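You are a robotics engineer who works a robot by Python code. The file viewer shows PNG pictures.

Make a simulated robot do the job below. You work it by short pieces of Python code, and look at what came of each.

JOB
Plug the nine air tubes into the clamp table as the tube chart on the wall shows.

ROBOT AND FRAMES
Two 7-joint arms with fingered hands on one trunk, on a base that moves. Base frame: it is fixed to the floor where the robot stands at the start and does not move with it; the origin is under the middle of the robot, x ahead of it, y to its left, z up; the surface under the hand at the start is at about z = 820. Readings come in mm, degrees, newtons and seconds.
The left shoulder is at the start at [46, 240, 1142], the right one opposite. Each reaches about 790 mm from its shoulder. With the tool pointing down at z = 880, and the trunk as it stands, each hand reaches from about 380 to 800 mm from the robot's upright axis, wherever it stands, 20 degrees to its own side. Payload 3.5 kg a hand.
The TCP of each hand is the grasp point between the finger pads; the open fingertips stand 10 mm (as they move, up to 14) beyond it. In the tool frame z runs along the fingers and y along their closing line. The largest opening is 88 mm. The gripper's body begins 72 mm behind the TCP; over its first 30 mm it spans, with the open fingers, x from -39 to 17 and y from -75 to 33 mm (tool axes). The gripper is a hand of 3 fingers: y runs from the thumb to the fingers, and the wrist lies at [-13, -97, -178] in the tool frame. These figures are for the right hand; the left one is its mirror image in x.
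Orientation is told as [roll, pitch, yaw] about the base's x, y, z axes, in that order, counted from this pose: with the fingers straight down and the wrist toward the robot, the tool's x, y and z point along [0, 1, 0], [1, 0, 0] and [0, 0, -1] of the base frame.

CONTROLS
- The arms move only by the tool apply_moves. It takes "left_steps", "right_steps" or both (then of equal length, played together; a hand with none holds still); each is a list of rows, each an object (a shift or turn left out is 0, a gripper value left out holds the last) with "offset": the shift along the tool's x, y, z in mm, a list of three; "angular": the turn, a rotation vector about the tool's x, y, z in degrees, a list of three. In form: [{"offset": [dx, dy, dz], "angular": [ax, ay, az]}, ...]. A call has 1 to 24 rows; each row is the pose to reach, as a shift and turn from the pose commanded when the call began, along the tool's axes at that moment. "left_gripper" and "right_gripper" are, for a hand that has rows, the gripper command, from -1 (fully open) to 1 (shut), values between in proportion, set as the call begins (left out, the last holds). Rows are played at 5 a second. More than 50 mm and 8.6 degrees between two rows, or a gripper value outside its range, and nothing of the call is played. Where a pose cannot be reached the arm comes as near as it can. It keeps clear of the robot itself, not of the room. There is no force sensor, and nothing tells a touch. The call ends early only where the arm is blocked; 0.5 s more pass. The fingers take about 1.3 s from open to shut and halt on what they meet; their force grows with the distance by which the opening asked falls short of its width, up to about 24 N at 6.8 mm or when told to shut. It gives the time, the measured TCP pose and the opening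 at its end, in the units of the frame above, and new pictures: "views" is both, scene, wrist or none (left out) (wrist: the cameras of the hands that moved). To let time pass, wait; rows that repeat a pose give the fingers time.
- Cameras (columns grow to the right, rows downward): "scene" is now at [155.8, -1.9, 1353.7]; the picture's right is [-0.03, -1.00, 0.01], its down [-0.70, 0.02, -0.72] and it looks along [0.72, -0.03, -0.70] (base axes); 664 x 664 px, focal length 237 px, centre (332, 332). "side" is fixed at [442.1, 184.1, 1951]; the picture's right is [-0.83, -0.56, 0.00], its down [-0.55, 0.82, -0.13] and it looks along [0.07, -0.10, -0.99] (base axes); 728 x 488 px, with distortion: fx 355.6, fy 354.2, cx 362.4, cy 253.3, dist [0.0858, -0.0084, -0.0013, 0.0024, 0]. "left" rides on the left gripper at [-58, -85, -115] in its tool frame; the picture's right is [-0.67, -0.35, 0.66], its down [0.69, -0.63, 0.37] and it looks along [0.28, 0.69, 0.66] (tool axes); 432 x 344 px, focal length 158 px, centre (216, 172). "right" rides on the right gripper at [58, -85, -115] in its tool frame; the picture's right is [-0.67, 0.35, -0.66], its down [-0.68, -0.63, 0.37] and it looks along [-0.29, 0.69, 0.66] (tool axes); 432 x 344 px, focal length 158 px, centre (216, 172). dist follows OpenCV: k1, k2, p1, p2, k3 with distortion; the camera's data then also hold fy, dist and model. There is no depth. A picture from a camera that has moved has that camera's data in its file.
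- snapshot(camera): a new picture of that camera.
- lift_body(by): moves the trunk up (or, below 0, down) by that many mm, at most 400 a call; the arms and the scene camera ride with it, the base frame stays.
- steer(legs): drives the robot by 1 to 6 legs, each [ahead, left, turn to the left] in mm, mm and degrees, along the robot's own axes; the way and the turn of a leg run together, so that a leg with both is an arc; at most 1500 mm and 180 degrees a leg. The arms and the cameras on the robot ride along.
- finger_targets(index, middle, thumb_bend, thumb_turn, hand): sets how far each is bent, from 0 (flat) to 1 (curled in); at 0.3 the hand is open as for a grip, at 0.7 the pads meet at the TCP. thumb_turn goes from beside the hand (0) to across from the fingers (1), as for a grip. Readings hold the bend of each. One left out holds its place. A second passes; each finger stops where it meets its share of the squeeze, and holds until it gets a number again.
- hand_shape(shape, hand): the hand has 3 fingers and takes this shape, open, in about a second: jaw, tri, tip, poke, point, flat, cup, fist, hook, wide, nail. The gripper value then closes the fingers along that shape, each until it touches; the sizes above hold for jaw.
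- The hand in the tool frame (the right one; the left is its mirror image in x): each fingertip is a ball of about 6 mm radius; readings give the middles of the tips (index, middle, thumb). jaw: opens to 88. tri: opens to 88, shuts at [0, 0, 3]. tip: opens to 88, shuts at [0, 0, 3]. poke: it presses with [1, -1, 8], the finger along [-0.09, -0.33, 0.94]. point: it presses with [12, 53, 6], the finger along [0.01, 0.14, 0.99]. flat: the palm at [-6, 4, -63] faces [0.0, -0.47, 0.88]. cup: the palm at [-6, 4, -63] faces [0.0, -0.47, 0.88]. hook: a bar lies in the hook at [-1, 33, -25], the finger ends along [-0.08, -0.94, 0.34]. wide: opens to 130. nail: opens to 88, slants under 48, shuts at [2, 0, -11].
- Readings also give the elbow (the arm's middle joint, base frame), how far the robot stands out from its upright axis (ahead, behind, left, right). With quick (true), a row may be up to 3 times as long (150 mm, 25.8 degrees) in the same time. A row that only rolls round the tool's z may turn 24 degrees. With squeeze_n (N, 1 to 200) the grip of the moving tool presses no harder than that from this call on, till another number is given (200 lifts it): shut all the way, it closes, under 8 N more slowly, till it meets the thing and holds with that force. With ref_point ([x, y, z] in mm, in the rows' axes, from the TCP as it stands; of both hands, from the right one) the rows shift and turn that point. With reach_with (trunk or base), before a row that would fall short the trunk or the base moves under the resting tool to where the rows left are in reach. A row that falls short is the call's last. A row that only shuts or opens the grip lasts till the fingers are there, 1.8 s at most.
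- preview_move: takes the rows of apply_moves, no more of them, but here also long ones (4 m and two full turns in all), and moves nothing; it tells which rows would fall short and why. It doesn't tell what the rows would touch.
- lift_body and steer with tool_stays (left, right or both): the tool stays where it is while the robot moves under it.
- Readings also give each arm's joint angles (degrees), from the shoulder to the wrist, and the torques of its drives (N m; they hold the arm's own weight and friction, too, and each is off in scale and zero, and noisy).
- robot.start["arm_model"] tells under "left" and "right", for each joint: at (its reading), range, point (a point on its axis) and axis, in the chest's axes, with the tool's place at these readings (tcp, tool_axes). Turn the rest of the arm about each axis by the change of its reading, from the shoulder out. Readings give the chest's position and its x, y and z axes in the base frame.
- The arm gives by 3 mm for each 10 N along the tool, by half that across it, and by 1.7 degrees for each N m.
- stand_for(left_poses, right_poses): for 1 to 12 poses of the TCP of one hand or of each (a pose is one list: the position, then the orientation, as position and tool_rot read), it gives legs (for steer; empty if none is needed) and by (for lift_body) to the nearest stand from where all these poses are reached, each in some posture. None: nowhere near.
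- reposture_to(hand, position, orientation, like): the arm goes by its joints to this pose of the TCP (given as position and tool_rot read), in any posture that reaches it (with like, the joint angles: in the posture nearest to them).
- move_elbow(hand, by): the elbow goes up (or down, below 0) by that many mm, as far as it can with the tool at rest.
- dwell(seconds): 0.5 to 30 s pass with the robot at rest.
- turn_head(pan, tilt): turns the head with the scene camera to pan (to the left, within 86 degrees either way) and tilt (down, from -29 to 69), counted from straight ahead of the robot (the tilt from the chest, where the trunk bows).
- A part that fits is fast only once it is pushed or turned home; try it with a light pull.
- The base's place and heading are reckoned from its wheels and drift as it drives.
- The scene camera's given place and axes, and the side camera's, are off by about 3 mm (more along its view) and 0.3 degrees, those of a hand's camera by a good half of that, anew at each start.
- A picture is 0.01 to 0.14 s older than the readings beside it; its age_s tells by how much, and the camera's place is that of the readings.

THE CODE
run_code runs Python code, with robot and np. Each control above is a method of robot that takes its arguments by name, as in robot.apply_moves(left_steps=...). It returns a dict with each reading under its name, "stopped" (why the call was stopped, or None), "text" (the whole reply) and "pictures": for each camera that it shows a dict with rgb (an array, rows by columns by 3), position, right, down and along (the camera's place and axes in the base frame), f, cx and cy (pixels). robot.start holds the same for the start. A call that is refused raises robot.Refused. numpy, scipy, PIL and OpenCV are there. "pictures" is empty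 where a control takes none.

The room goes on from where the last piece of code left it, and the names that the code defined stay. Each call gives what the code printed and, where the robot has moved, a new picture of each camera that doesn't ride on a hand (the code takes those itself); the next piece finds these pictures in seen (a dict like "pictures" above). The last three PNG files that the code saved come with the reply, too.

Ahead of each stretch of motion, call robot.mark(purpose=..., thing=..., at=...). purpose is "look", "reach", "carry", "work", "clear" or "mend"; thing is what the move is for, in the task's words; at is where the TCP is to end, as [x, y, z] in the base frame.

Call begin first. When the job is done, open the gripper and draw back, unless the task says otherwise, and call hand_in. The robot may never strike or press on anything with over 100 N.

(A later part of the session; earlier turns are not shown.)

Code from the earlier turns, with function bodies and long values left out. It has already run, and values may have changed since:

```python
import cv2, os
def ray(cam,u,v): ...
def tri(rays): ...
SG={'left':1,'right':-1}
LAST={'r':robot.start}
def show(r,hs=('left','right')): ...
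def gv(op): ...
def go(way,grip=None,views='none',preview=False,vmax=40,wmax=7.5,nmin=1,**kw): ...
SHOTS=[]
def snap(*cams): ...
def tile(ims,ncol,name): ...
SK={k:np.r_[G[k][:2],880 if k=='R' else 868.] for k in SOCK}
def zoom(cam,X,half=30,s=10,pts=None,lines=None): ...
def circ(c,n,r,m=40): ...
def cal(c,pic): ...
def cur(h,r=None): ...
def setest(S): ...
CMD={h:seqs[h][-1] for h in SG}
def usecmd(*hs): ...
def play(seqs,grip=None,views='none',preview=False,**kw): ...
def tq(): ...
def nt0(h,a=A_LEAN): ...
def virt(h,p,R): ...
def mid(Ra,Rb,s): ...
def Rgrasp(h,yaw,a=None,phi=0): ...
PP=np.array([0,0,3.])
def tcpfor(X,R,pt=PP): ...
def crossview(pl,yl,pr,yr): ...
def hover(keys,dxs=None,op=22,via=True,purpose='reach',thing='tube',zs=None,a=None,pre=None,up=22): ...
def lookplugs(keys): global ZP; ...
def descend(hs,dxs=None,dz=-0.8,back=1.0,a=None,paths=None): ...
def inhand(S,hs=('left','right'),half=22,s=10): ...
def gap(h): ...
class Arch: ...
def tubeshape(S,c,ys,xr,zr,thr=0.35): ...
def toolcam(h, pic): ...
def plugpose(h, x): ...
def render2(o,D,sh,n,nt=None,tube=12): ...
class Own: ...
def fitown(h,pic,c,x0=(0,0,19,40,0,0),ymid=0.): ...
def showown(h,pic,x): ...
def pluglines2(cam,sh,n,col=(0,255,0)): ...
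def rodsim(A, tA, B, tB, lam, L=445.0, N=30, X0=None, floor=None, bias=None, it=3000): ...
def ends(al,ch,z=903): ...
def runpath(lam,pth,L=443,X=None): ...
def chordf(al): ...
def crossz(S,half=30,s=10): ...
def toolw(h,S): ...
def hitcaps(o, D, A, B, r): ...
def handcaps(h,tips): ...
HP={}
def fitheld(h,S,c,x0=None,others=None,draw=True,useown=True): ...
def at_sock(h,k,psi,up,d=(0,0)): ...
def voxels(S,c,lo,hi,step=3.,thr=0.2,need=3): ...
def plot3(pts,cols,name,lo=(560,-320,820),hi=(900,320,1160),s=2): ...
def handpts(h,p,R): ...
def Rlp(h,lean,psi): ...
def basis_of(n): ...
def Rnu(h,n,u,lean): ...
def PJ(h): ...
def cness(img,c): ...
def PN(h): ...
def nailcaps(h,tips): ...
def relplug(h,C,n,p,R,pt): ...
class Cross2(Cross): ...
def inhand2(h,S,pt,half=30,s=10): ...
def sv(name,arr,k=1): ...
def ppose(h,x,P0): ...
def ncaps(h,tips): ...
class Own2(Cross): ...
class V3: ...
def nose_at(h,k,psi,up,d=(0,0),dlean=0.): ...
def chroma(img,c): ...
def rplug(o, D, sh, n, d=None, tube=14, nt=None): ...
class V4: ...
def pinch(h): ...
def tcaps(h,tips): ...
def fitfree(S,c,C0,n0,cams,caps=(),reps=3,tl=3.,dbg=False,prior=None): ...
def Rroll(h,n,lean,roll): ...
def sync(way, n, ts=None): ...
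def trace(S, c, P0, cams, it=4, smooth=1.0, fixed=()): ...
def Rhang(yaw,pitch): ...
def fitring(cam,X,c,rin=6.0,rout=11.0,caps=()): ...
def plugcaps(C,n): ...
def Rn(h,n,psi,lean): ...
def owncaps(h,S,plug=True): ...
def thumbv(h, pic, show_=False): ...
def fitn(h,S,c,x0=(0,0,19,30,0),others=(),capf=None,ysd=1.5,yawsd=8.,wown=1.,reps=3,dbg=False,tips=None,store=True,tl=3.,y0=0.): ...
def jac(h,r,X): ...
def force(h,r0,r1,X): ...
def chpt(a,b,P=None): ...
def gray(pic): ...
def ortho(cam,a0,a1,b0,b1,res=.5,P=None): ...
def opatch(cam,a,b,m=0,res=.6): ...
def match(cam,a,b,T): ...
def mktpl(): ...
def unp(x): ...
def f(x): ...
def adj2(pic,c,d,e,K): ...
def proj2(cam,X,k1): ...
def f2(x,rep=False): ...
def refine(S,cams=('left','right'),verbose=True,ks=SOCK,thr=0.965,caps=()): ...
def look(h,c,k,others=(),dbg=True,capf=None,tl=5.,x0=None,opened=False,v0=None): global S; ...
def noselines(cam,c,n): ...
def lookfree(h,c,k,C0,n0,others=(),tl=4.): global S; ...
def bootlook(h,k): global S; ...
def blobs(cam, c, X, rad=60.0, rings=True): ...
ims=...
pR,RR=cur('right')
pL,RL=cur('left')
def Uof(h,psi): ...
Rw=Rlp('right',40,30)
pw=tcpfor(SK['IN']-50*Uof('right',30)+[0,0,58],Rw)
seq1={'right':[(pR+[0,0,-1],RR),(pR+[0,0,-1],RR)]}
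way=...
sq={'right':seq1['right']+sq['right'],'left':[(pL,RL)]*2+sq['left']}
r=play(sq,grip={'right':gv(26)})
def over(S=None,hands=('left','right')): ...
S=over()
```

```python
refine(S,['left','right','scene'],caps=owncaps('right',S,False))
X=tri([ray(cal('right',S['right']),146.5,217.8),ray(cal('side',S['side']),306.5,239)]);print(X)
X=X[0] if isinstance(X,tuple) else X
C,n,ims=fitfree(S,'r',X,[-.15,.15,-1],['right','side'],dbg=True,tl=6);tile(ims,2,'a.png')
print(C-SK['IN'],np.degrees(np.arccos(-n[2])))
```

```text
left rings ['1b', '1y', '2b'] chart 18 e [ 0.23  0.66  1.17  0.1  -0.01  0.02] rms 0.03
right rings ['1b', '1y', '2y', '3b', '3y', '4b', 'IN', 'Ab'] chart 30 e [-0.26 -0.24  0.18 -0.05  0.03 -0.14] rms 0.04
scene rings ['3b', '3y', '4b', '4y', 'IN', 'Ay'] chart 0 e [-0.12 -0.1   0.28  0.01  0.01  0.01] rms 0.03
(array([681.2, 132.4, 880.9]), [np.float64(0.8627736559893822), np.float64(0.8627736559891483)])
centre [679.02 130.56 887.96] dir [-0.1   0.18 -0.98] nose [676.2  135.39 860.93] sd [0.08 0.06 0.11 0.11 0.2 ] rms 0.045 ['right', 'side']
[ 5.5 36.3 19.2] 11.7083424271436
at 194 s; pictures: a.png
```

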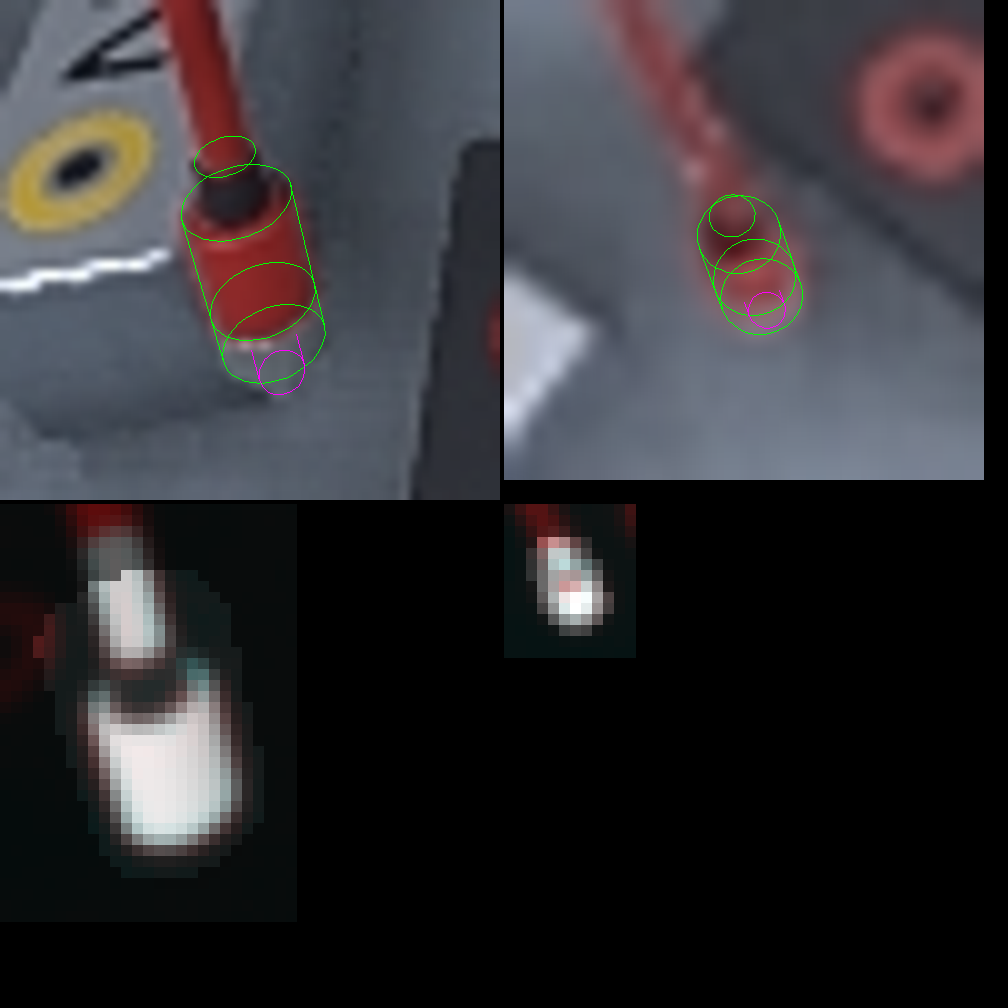

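```python
setest({'right':S['right']});usecmd('left','right')
FP={'right':(C,n)}
def bootpose(h,C,n,psi,lean,s=32.3,w=0.5,dy=0.):
    R,W=Rn(h,n,psi,lean);X=C-(s-17.3)*np.array(n)-w*W+dy*R[:,1]
    return tcpfor(X,R),R,W
p,R,W=bootpose('right',C,n,30,45)
way={'right':[(p-28*W+[0,0,6],R),(p,R)]}
print(go(way,preview=True)['text'])
robot.mark(purpose='reach',thing='free plug of the red tube',at=[float(x) for x in p])
r=go(way,vmax=22);show(r,['right']);r_free=r
```

```text
every row is in reach
right fingertips at the last pose, as now bent (base frame): [[696.0, 118.0, 899.0], [661.0, 94.0, 924.0], [662.0, 136.0, 907.0]]
t 195.9 stopped None chest [64.7, 0.5, 1143.6]
right [677.6, 125.3, 904.0] [50.9, 10.1, -29.7] open 25.9 tips [[0.7, 19.2, 4.4], [-6.7, -3.1, -40.0], [-0.5, -19.8, 1.6]] elb [376.4, -200.7, 991.2] q [65.8, 7.7, -47.3, 70.6, 31.7, -70.6, 138.0]
at 196 s; pictures: scene, side
```

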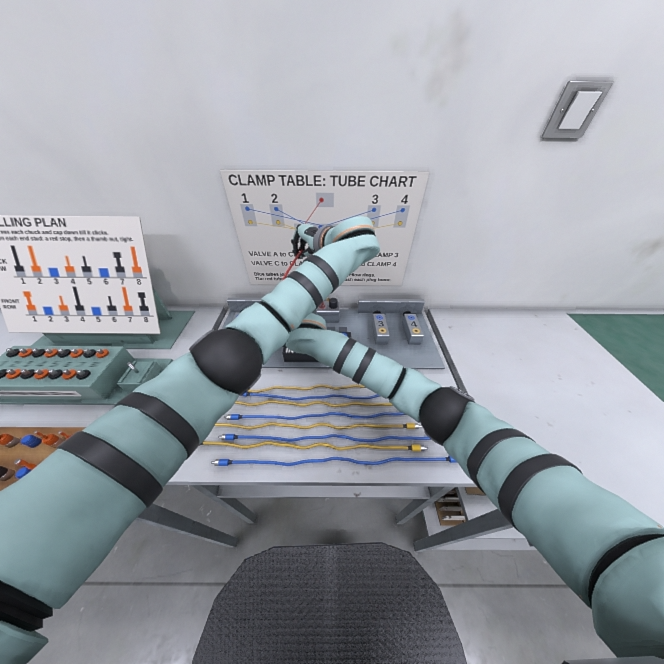

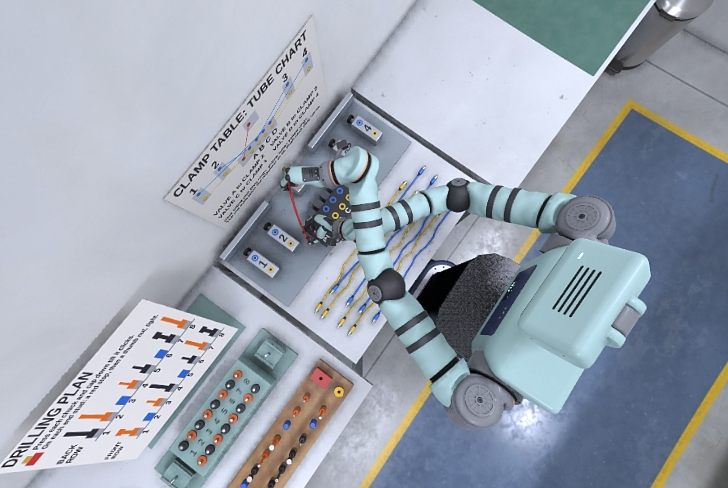

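```python
def rel(h,S,C,n):
    # plug relative to the pinch of hand h
    p,R=toolw(h,S);nt=R.T@n;Ct=R.T@(C-p)-pinch(h);W=np.array([0,0,1.])-nt[2]*nt;W[1]=0;W/=np.linalg.norm(W)
    t=Ct@nt;A=Ct-t*nt
    x=np.array([A@W,A[1],t+17.3,np.degrees(np.arctan2(nt[2],SG[h]*nt[0])),np.degrees(np.arcsin(nt[1]))])
    print('w,y,s,lean,yaw',x.round(2));return x
C,n=lookfree('right','r','IN',C,n,others=('side',),tl=8.);x=rel('right',S,C,n)
```

```text
right rings ['1b', '1y', '2b', '2y', '3b'] chart 16 e [ 0.79  1.13  0.58  0.03 -0.03 -0.07] rms 0.03
centre [678.12 128.54 886.2 ] dir [-0.1   0.16 -0.98] nose [675.27 132.96 859.11] sd [0.15 0.05 0.19 0.15 0.4 ] rms 0.057 ['right', 'side']
nose-socket [ 1.7  38.67 -9.64] top [ 5.48 32.81 26.29] pinch [ 5.4  33.37 34.53] track [-1.33  0.15  0.68] thumb v 219.2
w,y,s,lean,yaw [-1.1  1.7 34.3 44.1  0.3]
at 196 s; pictures: a.png
```

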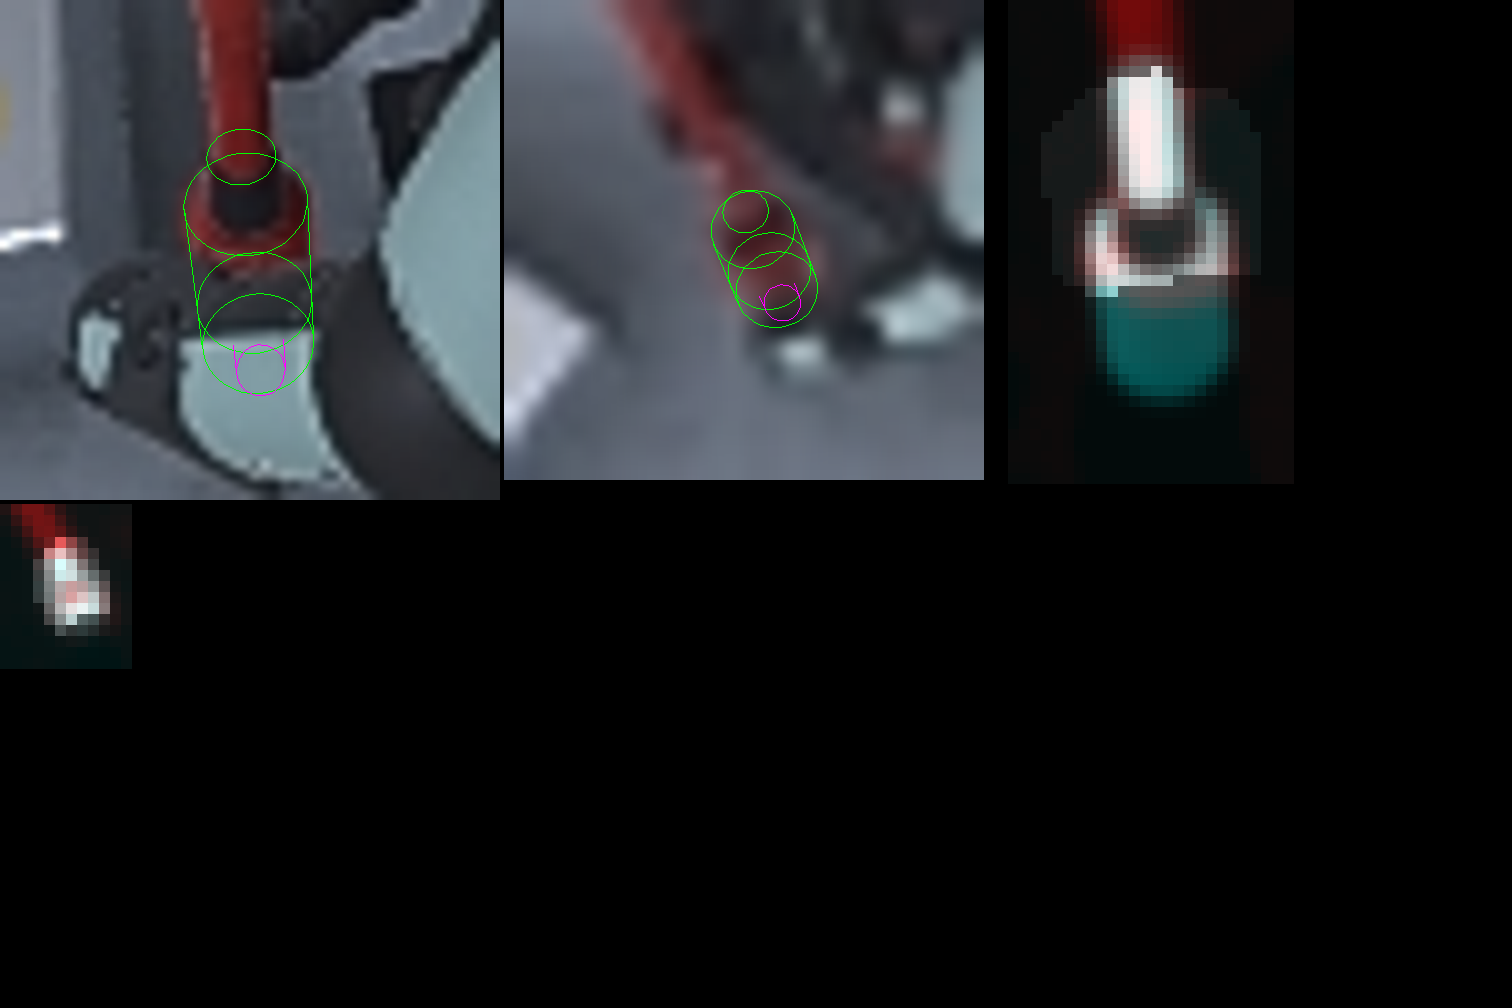

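```python
def centre_close(h,x,s=32.,w=0.3,sq=18,close=True):
    usecmd(h);p,R=cur(h);sh,nt,W=ppose(h,x,np.zeros(3))
    d=R@((x[0]-w)*W+[0,x[1],0]+(x[2]-s)*nt)
    return play({h:[(p+d,R)]*3},grip={h:1.0} if close else None,squeeze_n=sq)
robot.mark(purpose='reach',thing='free plug of the red tube',at=[float(v) for v in CMD['right'][0]])
r=centre_close('right',x);show(r,['right']);print(gap('right'))
```

```text
t 197.0 stopped None chest [64.8, 0.4, 1143.6]
right [677.6, 123.0, 901.8] [51.0, 10.1, -29.8] open 2.0 tips [[1.2, 6.1, 4.3], [-7.2, -2.4, -38.9], [1.0, -11.5, 3.1]] elb [373.7, -198.9, 990.0] q [65.7, 7.8, -47.4, 70.4, 31.4, -70.1, 137.9]
17.6
at 197 s; pictures: scene, side
```

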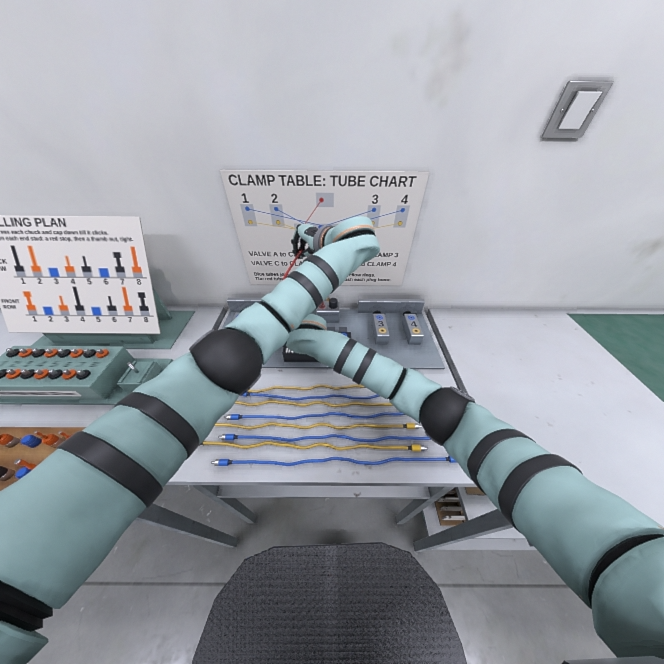

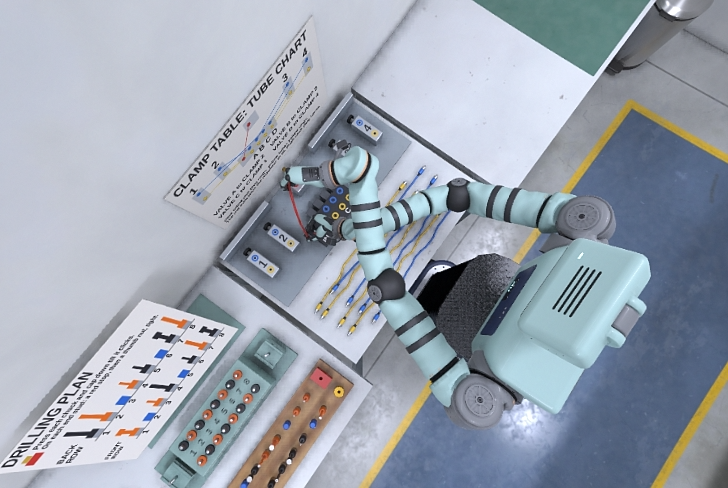

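```python
nz=look('right','r','IN',others=('side',),x0=(0,0,32,44,0),tl=8.);print(gap('right'),LAST['r']['right_fingertips'])
```

```text
right rings ['1b', '1y', '2b', '2y', '3b'] chart 13 e [ 0.33 -0.27 -0.4   0.05 -0.08 -0.1 ] rms 0.06
track [-0.96  0.61  1.15] rot err [ 0.09 -0.27  0.21] thumb v 211.06
right w,y,s,lean,yaw [-0.53 -0.59 28.8  45.5   2.18] sd [0.08 0.04 0.3  0.6  1.17] rms 0.056 [] | nose [676.66 132.67 862.63] tilt [-3.52  9.45]
nose - socket [ 3.08 38.38 -6.12] top [ 5.33 32.34 29.91]
17.6 [[1.2, 6.1, 4.3], [-7.2, -2.4, -38.9], [1.0, -11.5, 3.1]]
at 197 s; pictures: a.png
```

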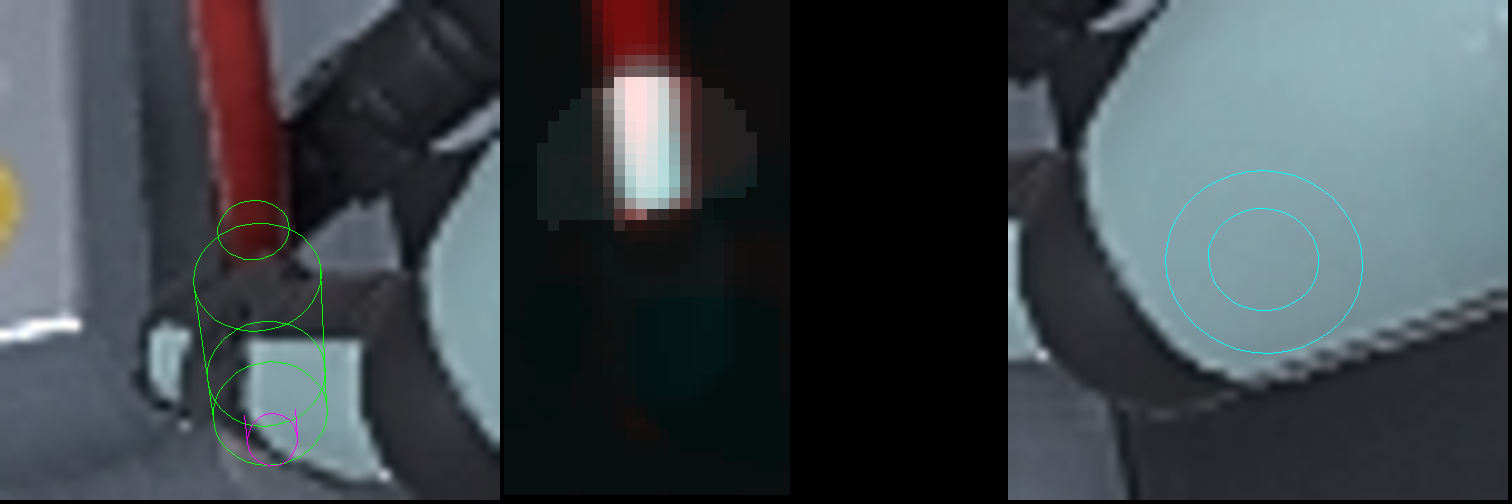

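```python
def sethp(h,x):
    x=np.array(x,float);sh,n,W=ppose(h,x,pinch(h));HP[h]=dict(x=x,sh=sh,n=n)
sethp('right',[-.5,-.6,31.5,44.8,1.])
usecmd('left','right');pR,RR=cur('right');pL,RL=cur('left')
p1,R1=nose_at('right','IN',30,3.0)
way={'right':[(pR+[-1,-6,15],mid(RR,R1,.35)),(p1+[0,6,2],mid(RR,R1,.9)),(p1,R1)],'left':[(pL+[-2,-2,12],RL),(pL+[-8,-6,14],RL),(pL+[-9,-7,13],RL)]}
sq=sync(way,6,[0,.35,.8,1]);print(play(sq,preview=True)['text'])
robot.mark(purpose='carry',thing='red tube plug to IN',at=[float(v) for v in p1])
r=play(sq);show(r);print(gap('right'));r_free=r
```

```text
every row is in reach
left fingertips at the last pose, as now bent (base frame): [[751.0, 48.0, 1096.0], [739.0, 56.0, 1093.0], [745.0, 49.0, 1093.0]]
right fingertips at the last pose, as now bent (base frame): [[679.0, 92.0, 913.0], [653.0, 65.0, 938.0], [664.0, 99.0, 914.0]]
t 198.7 stopped None chest [65.4, -0.1, 1143.5]
left [746.3, 48.4, 1096.2] [0.4, -35.3, 41.6] open 0.0 tips [[-4.6, 1.7, 3.5], [9.3, -4.4, 1.8], [0.8, -2.7, 3.2]] elb [400.8, 130.6, 1108.8] q [89.9, 0.3, -30.0, 46.3, 13.3, -119.6, 111.1]
right [672.2, 93.4, 915.5] [45.4, 1.3, -30.7] open 0.0 tips [[6.7, 1.8, 3.2], [-6.9, -2.3, -48.7], [0.8, -10.4, 3.2]] elb [373.2, -217.0, 983.8] q [64.2, 11.1, -47.8, 79.0, 29.9, -80.8, 137.1]
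13.6
at 199 s; pictures: scene, side
```

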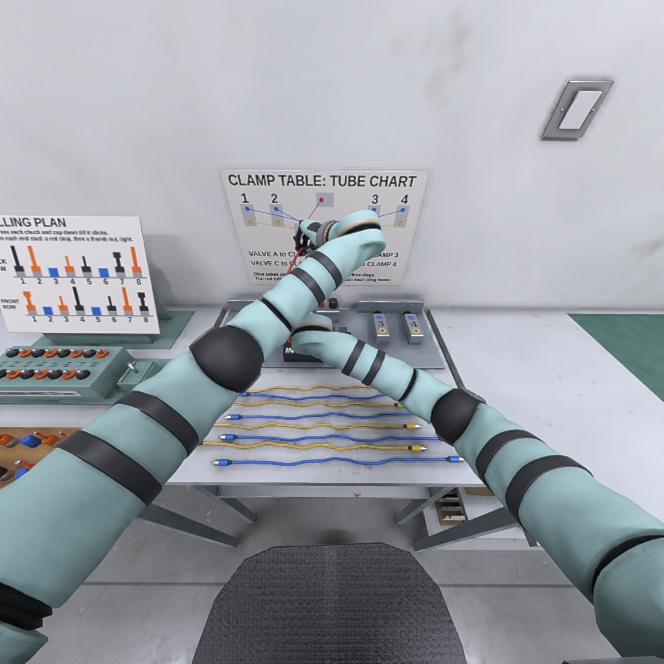

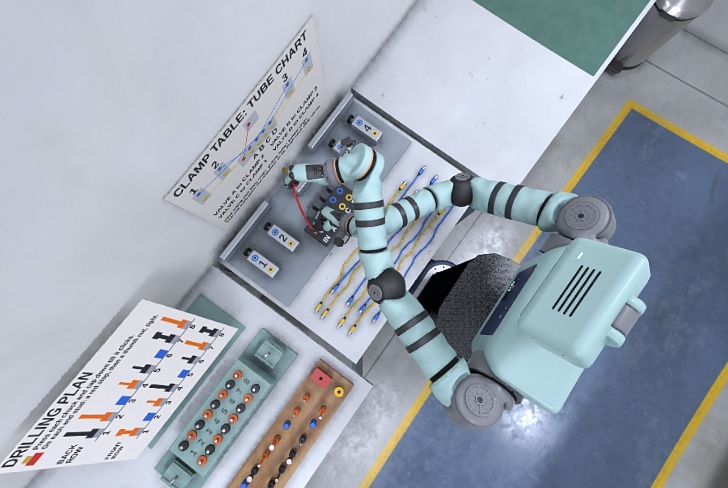

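```python
nz=look('right','r','IN',others=('side','scene'),x0=HP['right']['x'],tl=12.);print(gap('right'),LAST['r']['right_fingertips'])
cam=cal('right',S['right']);p,R=toolw('right',S)
tile([zoom(cam,SK['IN']+[0,0,15],30,14),zoom(cam,SK['IN']+[0,0,15],30,14,lines=[(np.array([SK['IN'],SK['IN']+[0,0,80]]),(0,255,0))]+[(circ(SK['IN']+[0,0,z],np.array([0,0,1.]),rr),(0,255,0)) for z,rr in((13.3,6.27),(3,2.5),(0,10.7))])],2,'b.png');print(p+R@PP-SK['IN'])
```

```text
right rings ['1b', '1y', '2b', '2y', '3b', '4b', 'IN', 'Ay', 'By'] chart 29 e [ 0.42  1.57 -0.54  0.09 -0.06 -0.06] rms 0.05
scene rings ['3b', '3y', '4b', '4y'] chart 0 e [ 0.01  0.18 -0.24 -0.03 -0.01 -0.01] rms 0.05
track [-0.19  0.02  0.82] rot err [0.36 0.12 0.3 ] thumb v 209.44
right w,y,s,lean,yaw [ 2.29  1.08 29.67 28.28  0.59] sd [0.11 0.05 0.28 1.83 1.83] rms 0.069 [] | nose [670.07  86.4  875.33] tilt [ -8.75 -13.47]
nose - socket [-3.5  -7.9   6.58] top [ 2.09  0.71 41.72]
13.6 [[6.7, 1.8, 3.2], [-6.9, -2.3, -48.7], [0.8, -10.4, 3.2]]
[ 0.6  0.2 45.6]
at 199 s; pictures: a.png, b.png
```

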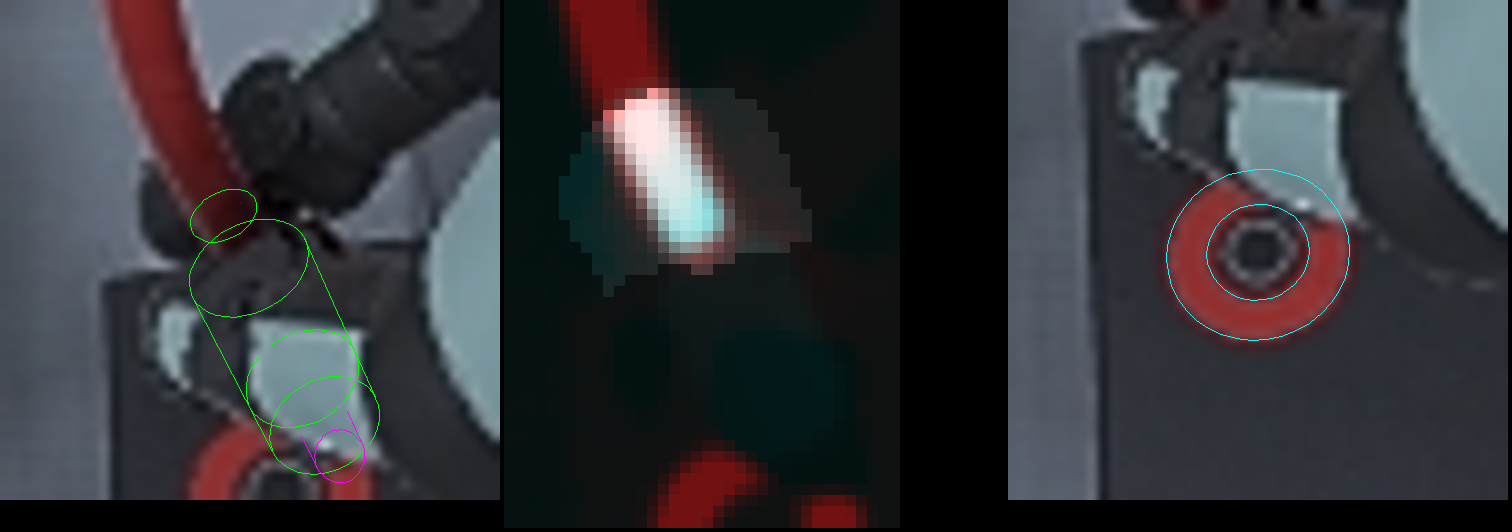

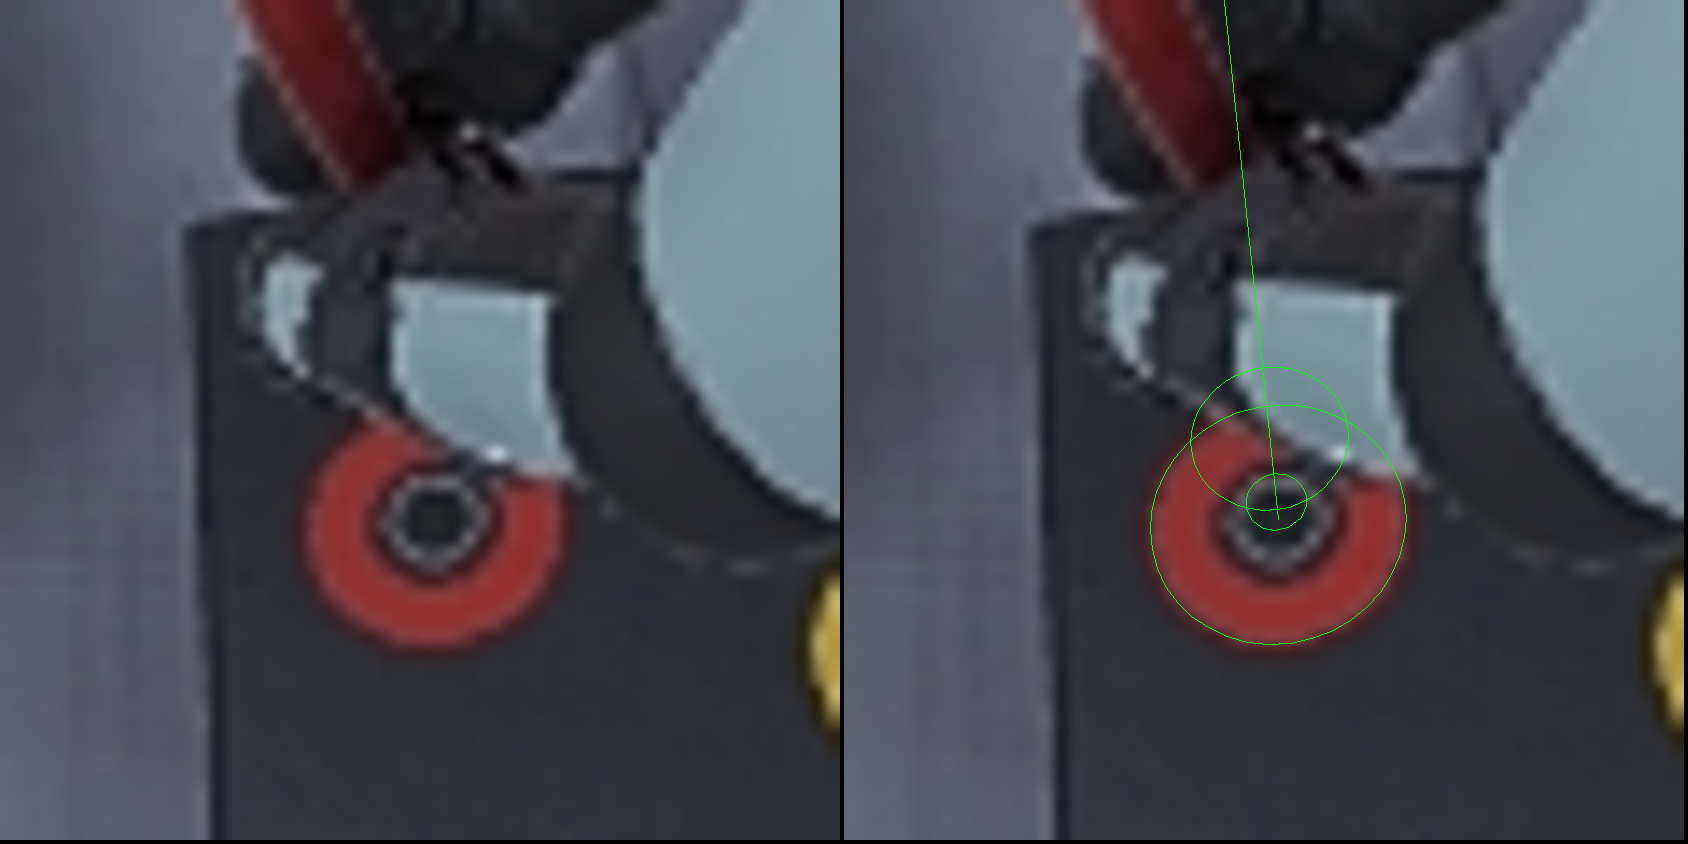

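```python
X=SK['IN']+[0,0,20];x=HP['right']['x'];sh=p+R@HP['right']['sh'];nn=R@HP['right']['n']
tile([zoom(cal('scene',S['scene']),X,15,25),zoom(cal('scene',S['scene']),X,15,25,lines=pluglines2(cal('scene',S['scene']),sh,nn)),zoom(cal('side',S['side']),X,15,25),zoom(cam,X+[0,0,30],75,5)],2,'a.png')
```

```text
at 199 s; pictures: a.png
```

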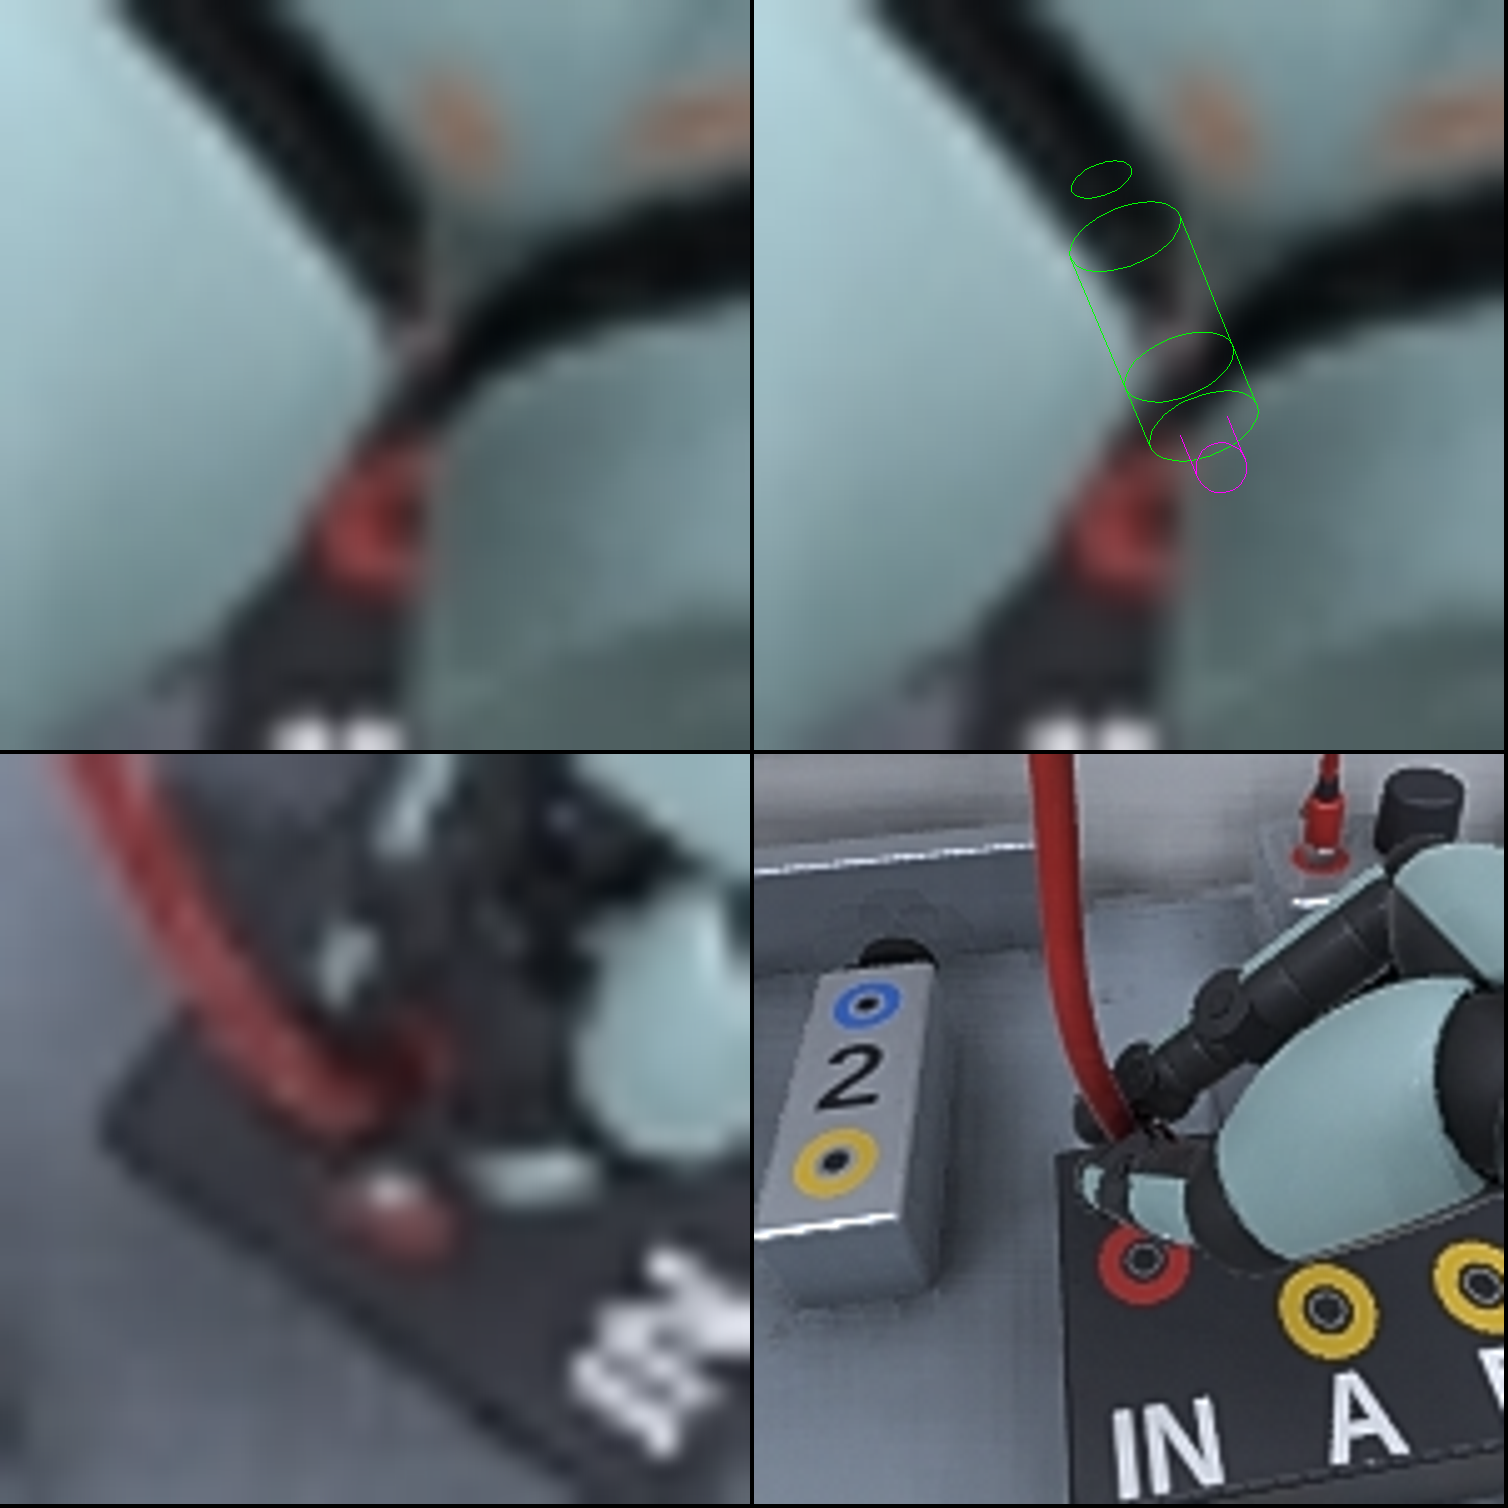

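```python
last=None
for s_ in SHOTS[-90:]:
    rr=s_['r']
    if 'right_fingertips' not in rr or s_['cam']!='right': continue
    key=(rr['time_s'])
    try: F=force('right',r_free,rr,np.array(rr['right_position']))[0].round(0)
    except Exception as e: F=None
    print(rr['time_s'],rr['right_shape'],np.round(rr['right_position'],1),np.round(rr['right_tool_rot']),'idx',rr['right_fingertips'][0],'th',rr['right_fingertips'][2],rr['right_joint torques'][4:])
```

```text
123.8 tip [648.3  69.9 907.1] [-10. -15.  32.] idx [0.8, 13.7, 2.0] th [0.4, -13.8, 2.3] [-0.31, 0.06, 0.06]
126.4 tip [655.6  70.4 887.5] [-10. -15.  32.] idx [1.4, 8.9, 3.1] th [-0.7, -8.9, 2.5] [-0.3, 0.16, 0.04]
126.4 tip [655.6  70.4 887.5] [-10. -15.  32.] idx [1.4, 8.9, 3.1] th [-0.7, -8.9, 2.5] [-0.3, 0.16, 0.04]
128.6 tip [656.6  69.4 887.9] [-10. -15.  32.] idx [-0.1, 15.8, 3.0] th [-1.0, -16.0, 2.6] [-0.31, 0.16, 0.06]
129.7 tip [655.6  68.3 886.4] [-10. -15.  32.] idx [0.8, 9.9, 2.2] th [0.3, -10.3, 2.1] [-0.28, 0.16, 0.09]
129.7 tip [655.6  68.3 886.4] [-10. -15.  32.] idx [0.8, 9.9, 2.2] th [0.3, -10.3, 2.1] [-0.28, 0.16, 0.09]
134.3 tip [808.5   7.5 921.2] [ 50.  -2. -43.] idx [3.9, -10.3, -3.8] th [-4.1, 7.9, -2.8] [-0.33, 0.13, 0.0]
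134.3 tip [808.5   7.5 921.2] [ 50.  -2. -43.] idx [3.9, -10.3, -3.8] th [-4.1, 7.9, -2.8] [-0.33, 0.13, 0.0]
137.5 tip [779.2 -23.7 944.4] [ 45.   0. -45.] idx [-0.1, 21.4, 3.2] th [0.3, -22.0, 2.4] [-0.3, 0.09, -0.09]
144.8 tip [779.  -26.  945.5] [ 45.   0. -45.] idx [-0.1, 21.4, 3.2] th [0.3, -22.0, 2.4] [-0.39, 0.21, 0.01]
148.6 tip [779.  -26.  945.5] [ 45.   0. -45.] idx [-0.1, 21.4, 3.2] th [0.3, -22.0, 2.4] [-0.35, 0.19, 0.0]
148.6 tip [779.  -26.  945.5] [ 45.   0. -45.] idx [-0.1, 21.4, 3.2] th [0.3, -22.0, 2.4] [-0.35, 0.19, 0.0]
151.0 tip [779.1 -26.  945.5] [ 45.   0. -45.] idx [-0.1, 21.4, 3.2] th [0.3, -22.0, 2.4] [-0.4, 0.19, -0.01]
152.7 tip [786.3 -10.2 915.9] [ 39. -18. -48.] idx [-0.3, 16.9, 3.8] th [-0.3, -17.6, 2.1] [-0.54, 0.06, 0.02]
154.3 tip [799.6   1.6 907.8] [ 40. -19. -48.] idx [-0.3, 16.9, 3.8] th [-0.3, -17.6, 2.1] [-0.43, 0.04, 0.02]
156.8 tip [800.7   5.  907.4] [ 40. -19. -48.] idx [1.0, 8.1, 2.9] th [-0.6, -11.4, 1.1] [-0.48, 0.01, 0.02]
159.0 tip [808.2   2.4 915.7] [ 52.  -0. -44.] idx [1.0, 8.1, 2.9] th [-0.6, -11.4, 1.1] [-0.31, 0.23, 0.01]
160.4 tip [809.1   7.  908.7] [ 52.  -0. -44.] idx [1.2, 8.7, 3.8] th [1.1, -11.9, 2.1] [-0.13, 0.14, -0.07]
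161.2 tip [808.4   7.6 906.1] [ 52.  -0. -44.] idx [2.1, 7.3, 4.6] th [1.1, -11.9, 2.1] [-0.04, 0.08, -0.13]
161.2 tip [808.4   7.6 906.1] [ 52.  -0. -44.] idx [2.1, 7.3, 4.6] th [1.1, -11.9, 2.1] [-0.04, 0.08, -0.13]
162.4 tip [813.1   7.7 906.9] [ 51.  -0. -45.] idx [2.1, 7.3, 4.6] th [2.1, -11.3, 2.1] [-0.5, 0.18, 0.11]
163.6 tip [806.7   4.7 907.1] [ 52.  -0. -44.] idx [1.3, 8.3, 2.2] th [1.8, -9.9, 2.1] [0.18, 0.13, -0.15]
164.7 tip [808.5   4.9 904. ] [ 51.  -0. -45.] idx [0.1, 15.6, 3.3] th [0.4, -17.0, 2.3] [-0.31, 0.18, 0.01]
167.3 tip [809.9   8.2 905.9] [ 51.  -0. -45.] idx [1.4, 10.5, 2.5] th [0.8, -8.5, 1.4] [-0.46, 0.18, 0.0]
168.2 tip [809.1   7.  905. ] [ 52.  -0. -45.] idx [1.4, 10.5, 2.5] th [0.8, -8.5, 1.4] [0.13, -0.2, -0.17]
169.1 tip [806.7   6.7 901.9] [ 52.  -0. -45.] idx [1.4, 10.5, 2.5] th [1.2, -8.0, 1.8] [0.7, -0.19, -0.25]
170.0 tip [805.6   8.1 900.9] [ 52.  -0. -45.] idx [1.4, 10.5, 2.5] th [1.2, -8.0, 1.8] [0.98, -0.31, -0.33]
170.8 tip [807.    6.5 900.3] [ 52.  -1. -44.] idx [1.4, 10.5, 2.5] th [2.1, -8.0, 1.7] [1.66, -0.79, -0.41]
171.7 tip [806.9   6.9 901.1] [ 52.  -0. -45.] idx [1.4, 10.5, 2.5] th [0.8, -8.5, 2.3] [0.17, -0.02, -0.09]
172.3 tip [806.5   7.8 902.9] [ 52.  -0. -45.] idx [0.1, 10.2, 2.7] th [1.2, -8.4, 1.4] [-0.2, 0.36, 0.04]
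174.5 tip [808.2   7.9 905.6] [ 38.   0. -42.] idx [0.3, 16.0, 3.5] th [-0.3, -15.8, 1.6] [-0.26, 0.24, 0.04]
175.8 tip [807.9   6.1 905.3] [ 38.   0. -42.] idx [0.9, 9.6, 3.1] th [0.8, -8.6, 2.2] [-0.18, 0.52, 0.09]
177.1 tip [807.6   6.4 901. ] [ 38.  -0. -42.] idx [0.7, 8.3, 2.9] th [2.1, -9.2, 1.9] [0.99, -0.61, -0.37]
178.4 tip [806.4   7.4 906.2] [ 38.   0. -42.] idx [1.3, 5.7, 3.0] th [-5.9, 1.6, 0.2] [0.15, 0.84, 0.1]
179.2 tip [807.7   5.7 909. ] [ 38.   0. -42.] idx [0.7, 4.7, 2.0] th [-5.9, 1.6, 0.2] [-0.01, 0.82, 0.13]
179.2 tip [807.7   5.7 909. ] [ 38.   0. -42.] idx [0.7, 4.7, 2.0] th [-5.9, 1.6, 0.2] [-0.01, 0.82, 0.13]
181.1 tip [808.1   9.3 917.8] [ 40.  -0. -38.] idx [0.8, 17.1, 2.9] th [0.3, -19.5, 3.3] [-0.29, 0.25, 0.04]
185.1 tip [808.6   8.4 917.7] [ 40.   0. -38.] idx [1.2, 6.1, 4.3] th [0.0, -9.1, 2.6] [0.51, -1.19, -0.41]
185.9 tip [805.7   5.3 912.2] [ 41.   0. -38.] idx [1.2, 6.1, 4.3] th [0.9, -9.0, 2.5] [0.7, -1.31, -0.5]
186.5 tip [807.2   3.8 910.4] [ 41.   0. -38.] idx [2.0, 6.2, 3.3] th [1.0, -8.4, 2.6] [0.96, -1.81, -0.61]
187.9 tip [809.1   6.2 914.7] [ 40.   0. -38.] idx [1.1, 6.1, 4.2] th [0.5, -8.3, 3.1] [-0.42, 0.61, 0.13]
189.5 tip [808.9   4.6 918. ] [ 40.   0. -38.] idx [1.1, 6.1, 4.2] th [-0.6, -9.6, 2.4] [-0.53, 0.85, 0.15]
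189.5 tip [808.9   4.6 918. ] [ 40.   0. -38.] idx [1.1, 6.1, 4.2] th [-0.6, -9.6, 2.4] [-0.53, 0.85, 0.15]
189.5 tip [808.9   4.6 918. ] [ 40.   0. -38.] idx [1.1, 6.1, 4.2] th [-0.6, -9.6, 2.4] [-0.53, 0.85, 0.15]
193.1 tip [647.1  49.6 929.4] [ 50.   0. -30.] idx [0.7, 19.2, 4.4] th [-0.5, -19.8, 1.6] [-0.4, 0.17, -0.01]
195.9 tip [677.6 125.3 904. ] [ 51.  10. -30.] idx [0.7, 19.2, 4.4] th [-0.5, -19.8, 1.6] [-0.4, 0.29, -0.01]
197.0 tip [677.6 123.  901.8] [ 51.  10. -30.] idx [1.2, 6.1, 4.3] th [1.0, -11.5, 3.1] [-0.3, 0.2, 0.0]
198.7 tip [672.2  93.4 915.5] [ 45.   1. -31.] idx [6.7, 1.8, 3.2] th [0.8, -10.4, 3.2] [-0.33, 0.19, -0.04]
at 199 s; pictures: none, as the robot has not moved
```

```python
usecmd('left','right');pR,RR=cur('right');pL,RL=cur('left')
n0=np.array([-.1,.16,-.98]);C0=np.array([672,106,900.])
p,R,W=bootpose('right',C0,n0,30,38,s=18,w=2)
sq={'right':[(pR,RR),(pR+[0,1,0],RR)]+[(pR+(p-pR)*t,mid(RR,R,t)) for t in(.3,.7,1)],'left':[(pL+np.array([3,-14,0])*t,RL) for t in (0,.2,.5,.8,1)]}
print(play(sq,preview=True)['text'][:40])
robot.mark(purpose='mend',thing='free plug of the red tube',at=[float(v) for v in p])
r=play(sq,grip={'right':gv(28)});show(r);r_free=r
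```

```text
every row is in reach
left fingertips at
t 201.5 stopped None chest [65.2, -0.3, 1143.0]
left [749.3, 34.3, 1096.3] [0.4, -35.2, 41.6] open 0.0 tips [[-4.6, 1.7, 3.5], [9.3, -4.4, 1.8], [0.8, -2.7, 3.2]] elb [396.4, 114.4, 1121.4] q [93.3, -1.8, -30.6, 39.7, 13.0, -116.9, 112.0]
right [669.1, 100.9, 903.2] [57.5, 9.7, -29.6] open 27.8 tips [[-0.2, 20.5, 3.0], [-7.0, -2.8, -38.8], [1.0, -20.9, 3.3]] elb [362.2, -233.9, 967.2] q [59.7, 12.5, -47.6, 79.6, 25.6, -66.8, 142.1]
at 201 s; pictures: scene, side
```

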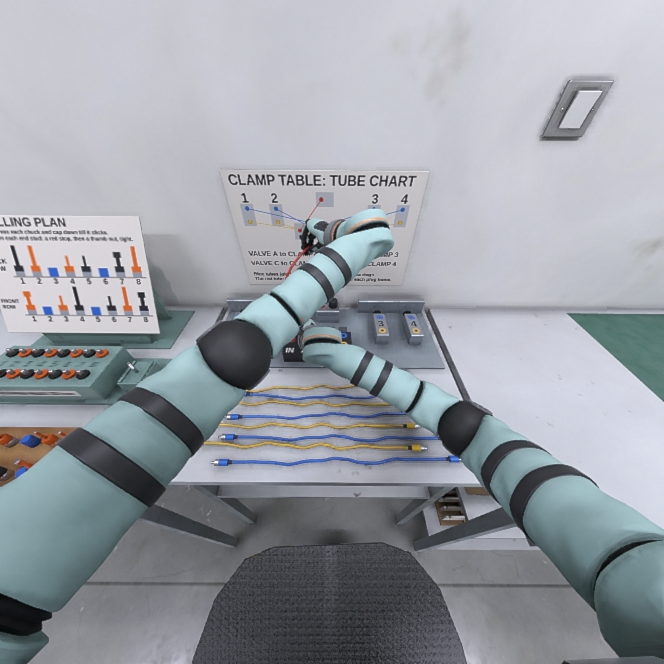

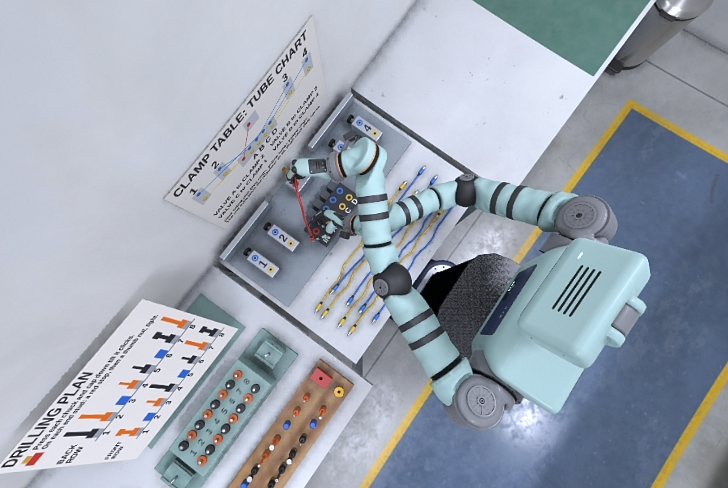

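```python
def thick(cam,c,X,rad=40.,k=3):
    b=sorted(blobs(cam,c,X,rad),key=lambda q:-q[2]);out=[]
    for q in b:
        if all(np.hypot(q[0]-o[0],q[1]-o[1])>6 for o in out): out.append(q)
        if len(out)>=k: break
    return [tuple(round(float(v),1) for v in q) for q in out]
S=snap('right','side','scene','left')
for c in S: print(c,thick(cal(c,S[c]),'r',C0))
tile([zoom(cal('right',S['right']),C0,50,7,pts=[C0]),zoom(cal('side',S['side']),C0,25,14,pts=[C0]),zoom(cal('scene',S['scene']),C0,25,14,pts=[C0]),zoom(cal('left',S['left']),C0,50,7,pts=[C0])],2,'b.png')
```

```text
right [(185.2, 211.8, 7.1, 147.8, 158.7), (174.8, 176.5, 3.7, 279.3, 155.5), (176.8, 182.8, 3.6, 286.1, 156.7)]
side [(316.5, 231.2, 3.7, 607.3, 1082.9), (312.5, 238.5, 2.0, 1116.7, 1082.8), (307.8, 227.2, 1.7, 1363.4, 1082.7)]
scene [(293.8, 340.8, 1.5, 1016.9, 660.5)]
left [(252.8, 343.8, 3.0, 496.1, 314.1), (272.2, 314.2, 1.7, 830.7, 313.6), (259.2, 343.8, 1.4, 1087.9, 314.8)]
at 201 s; pictures: b.png
```

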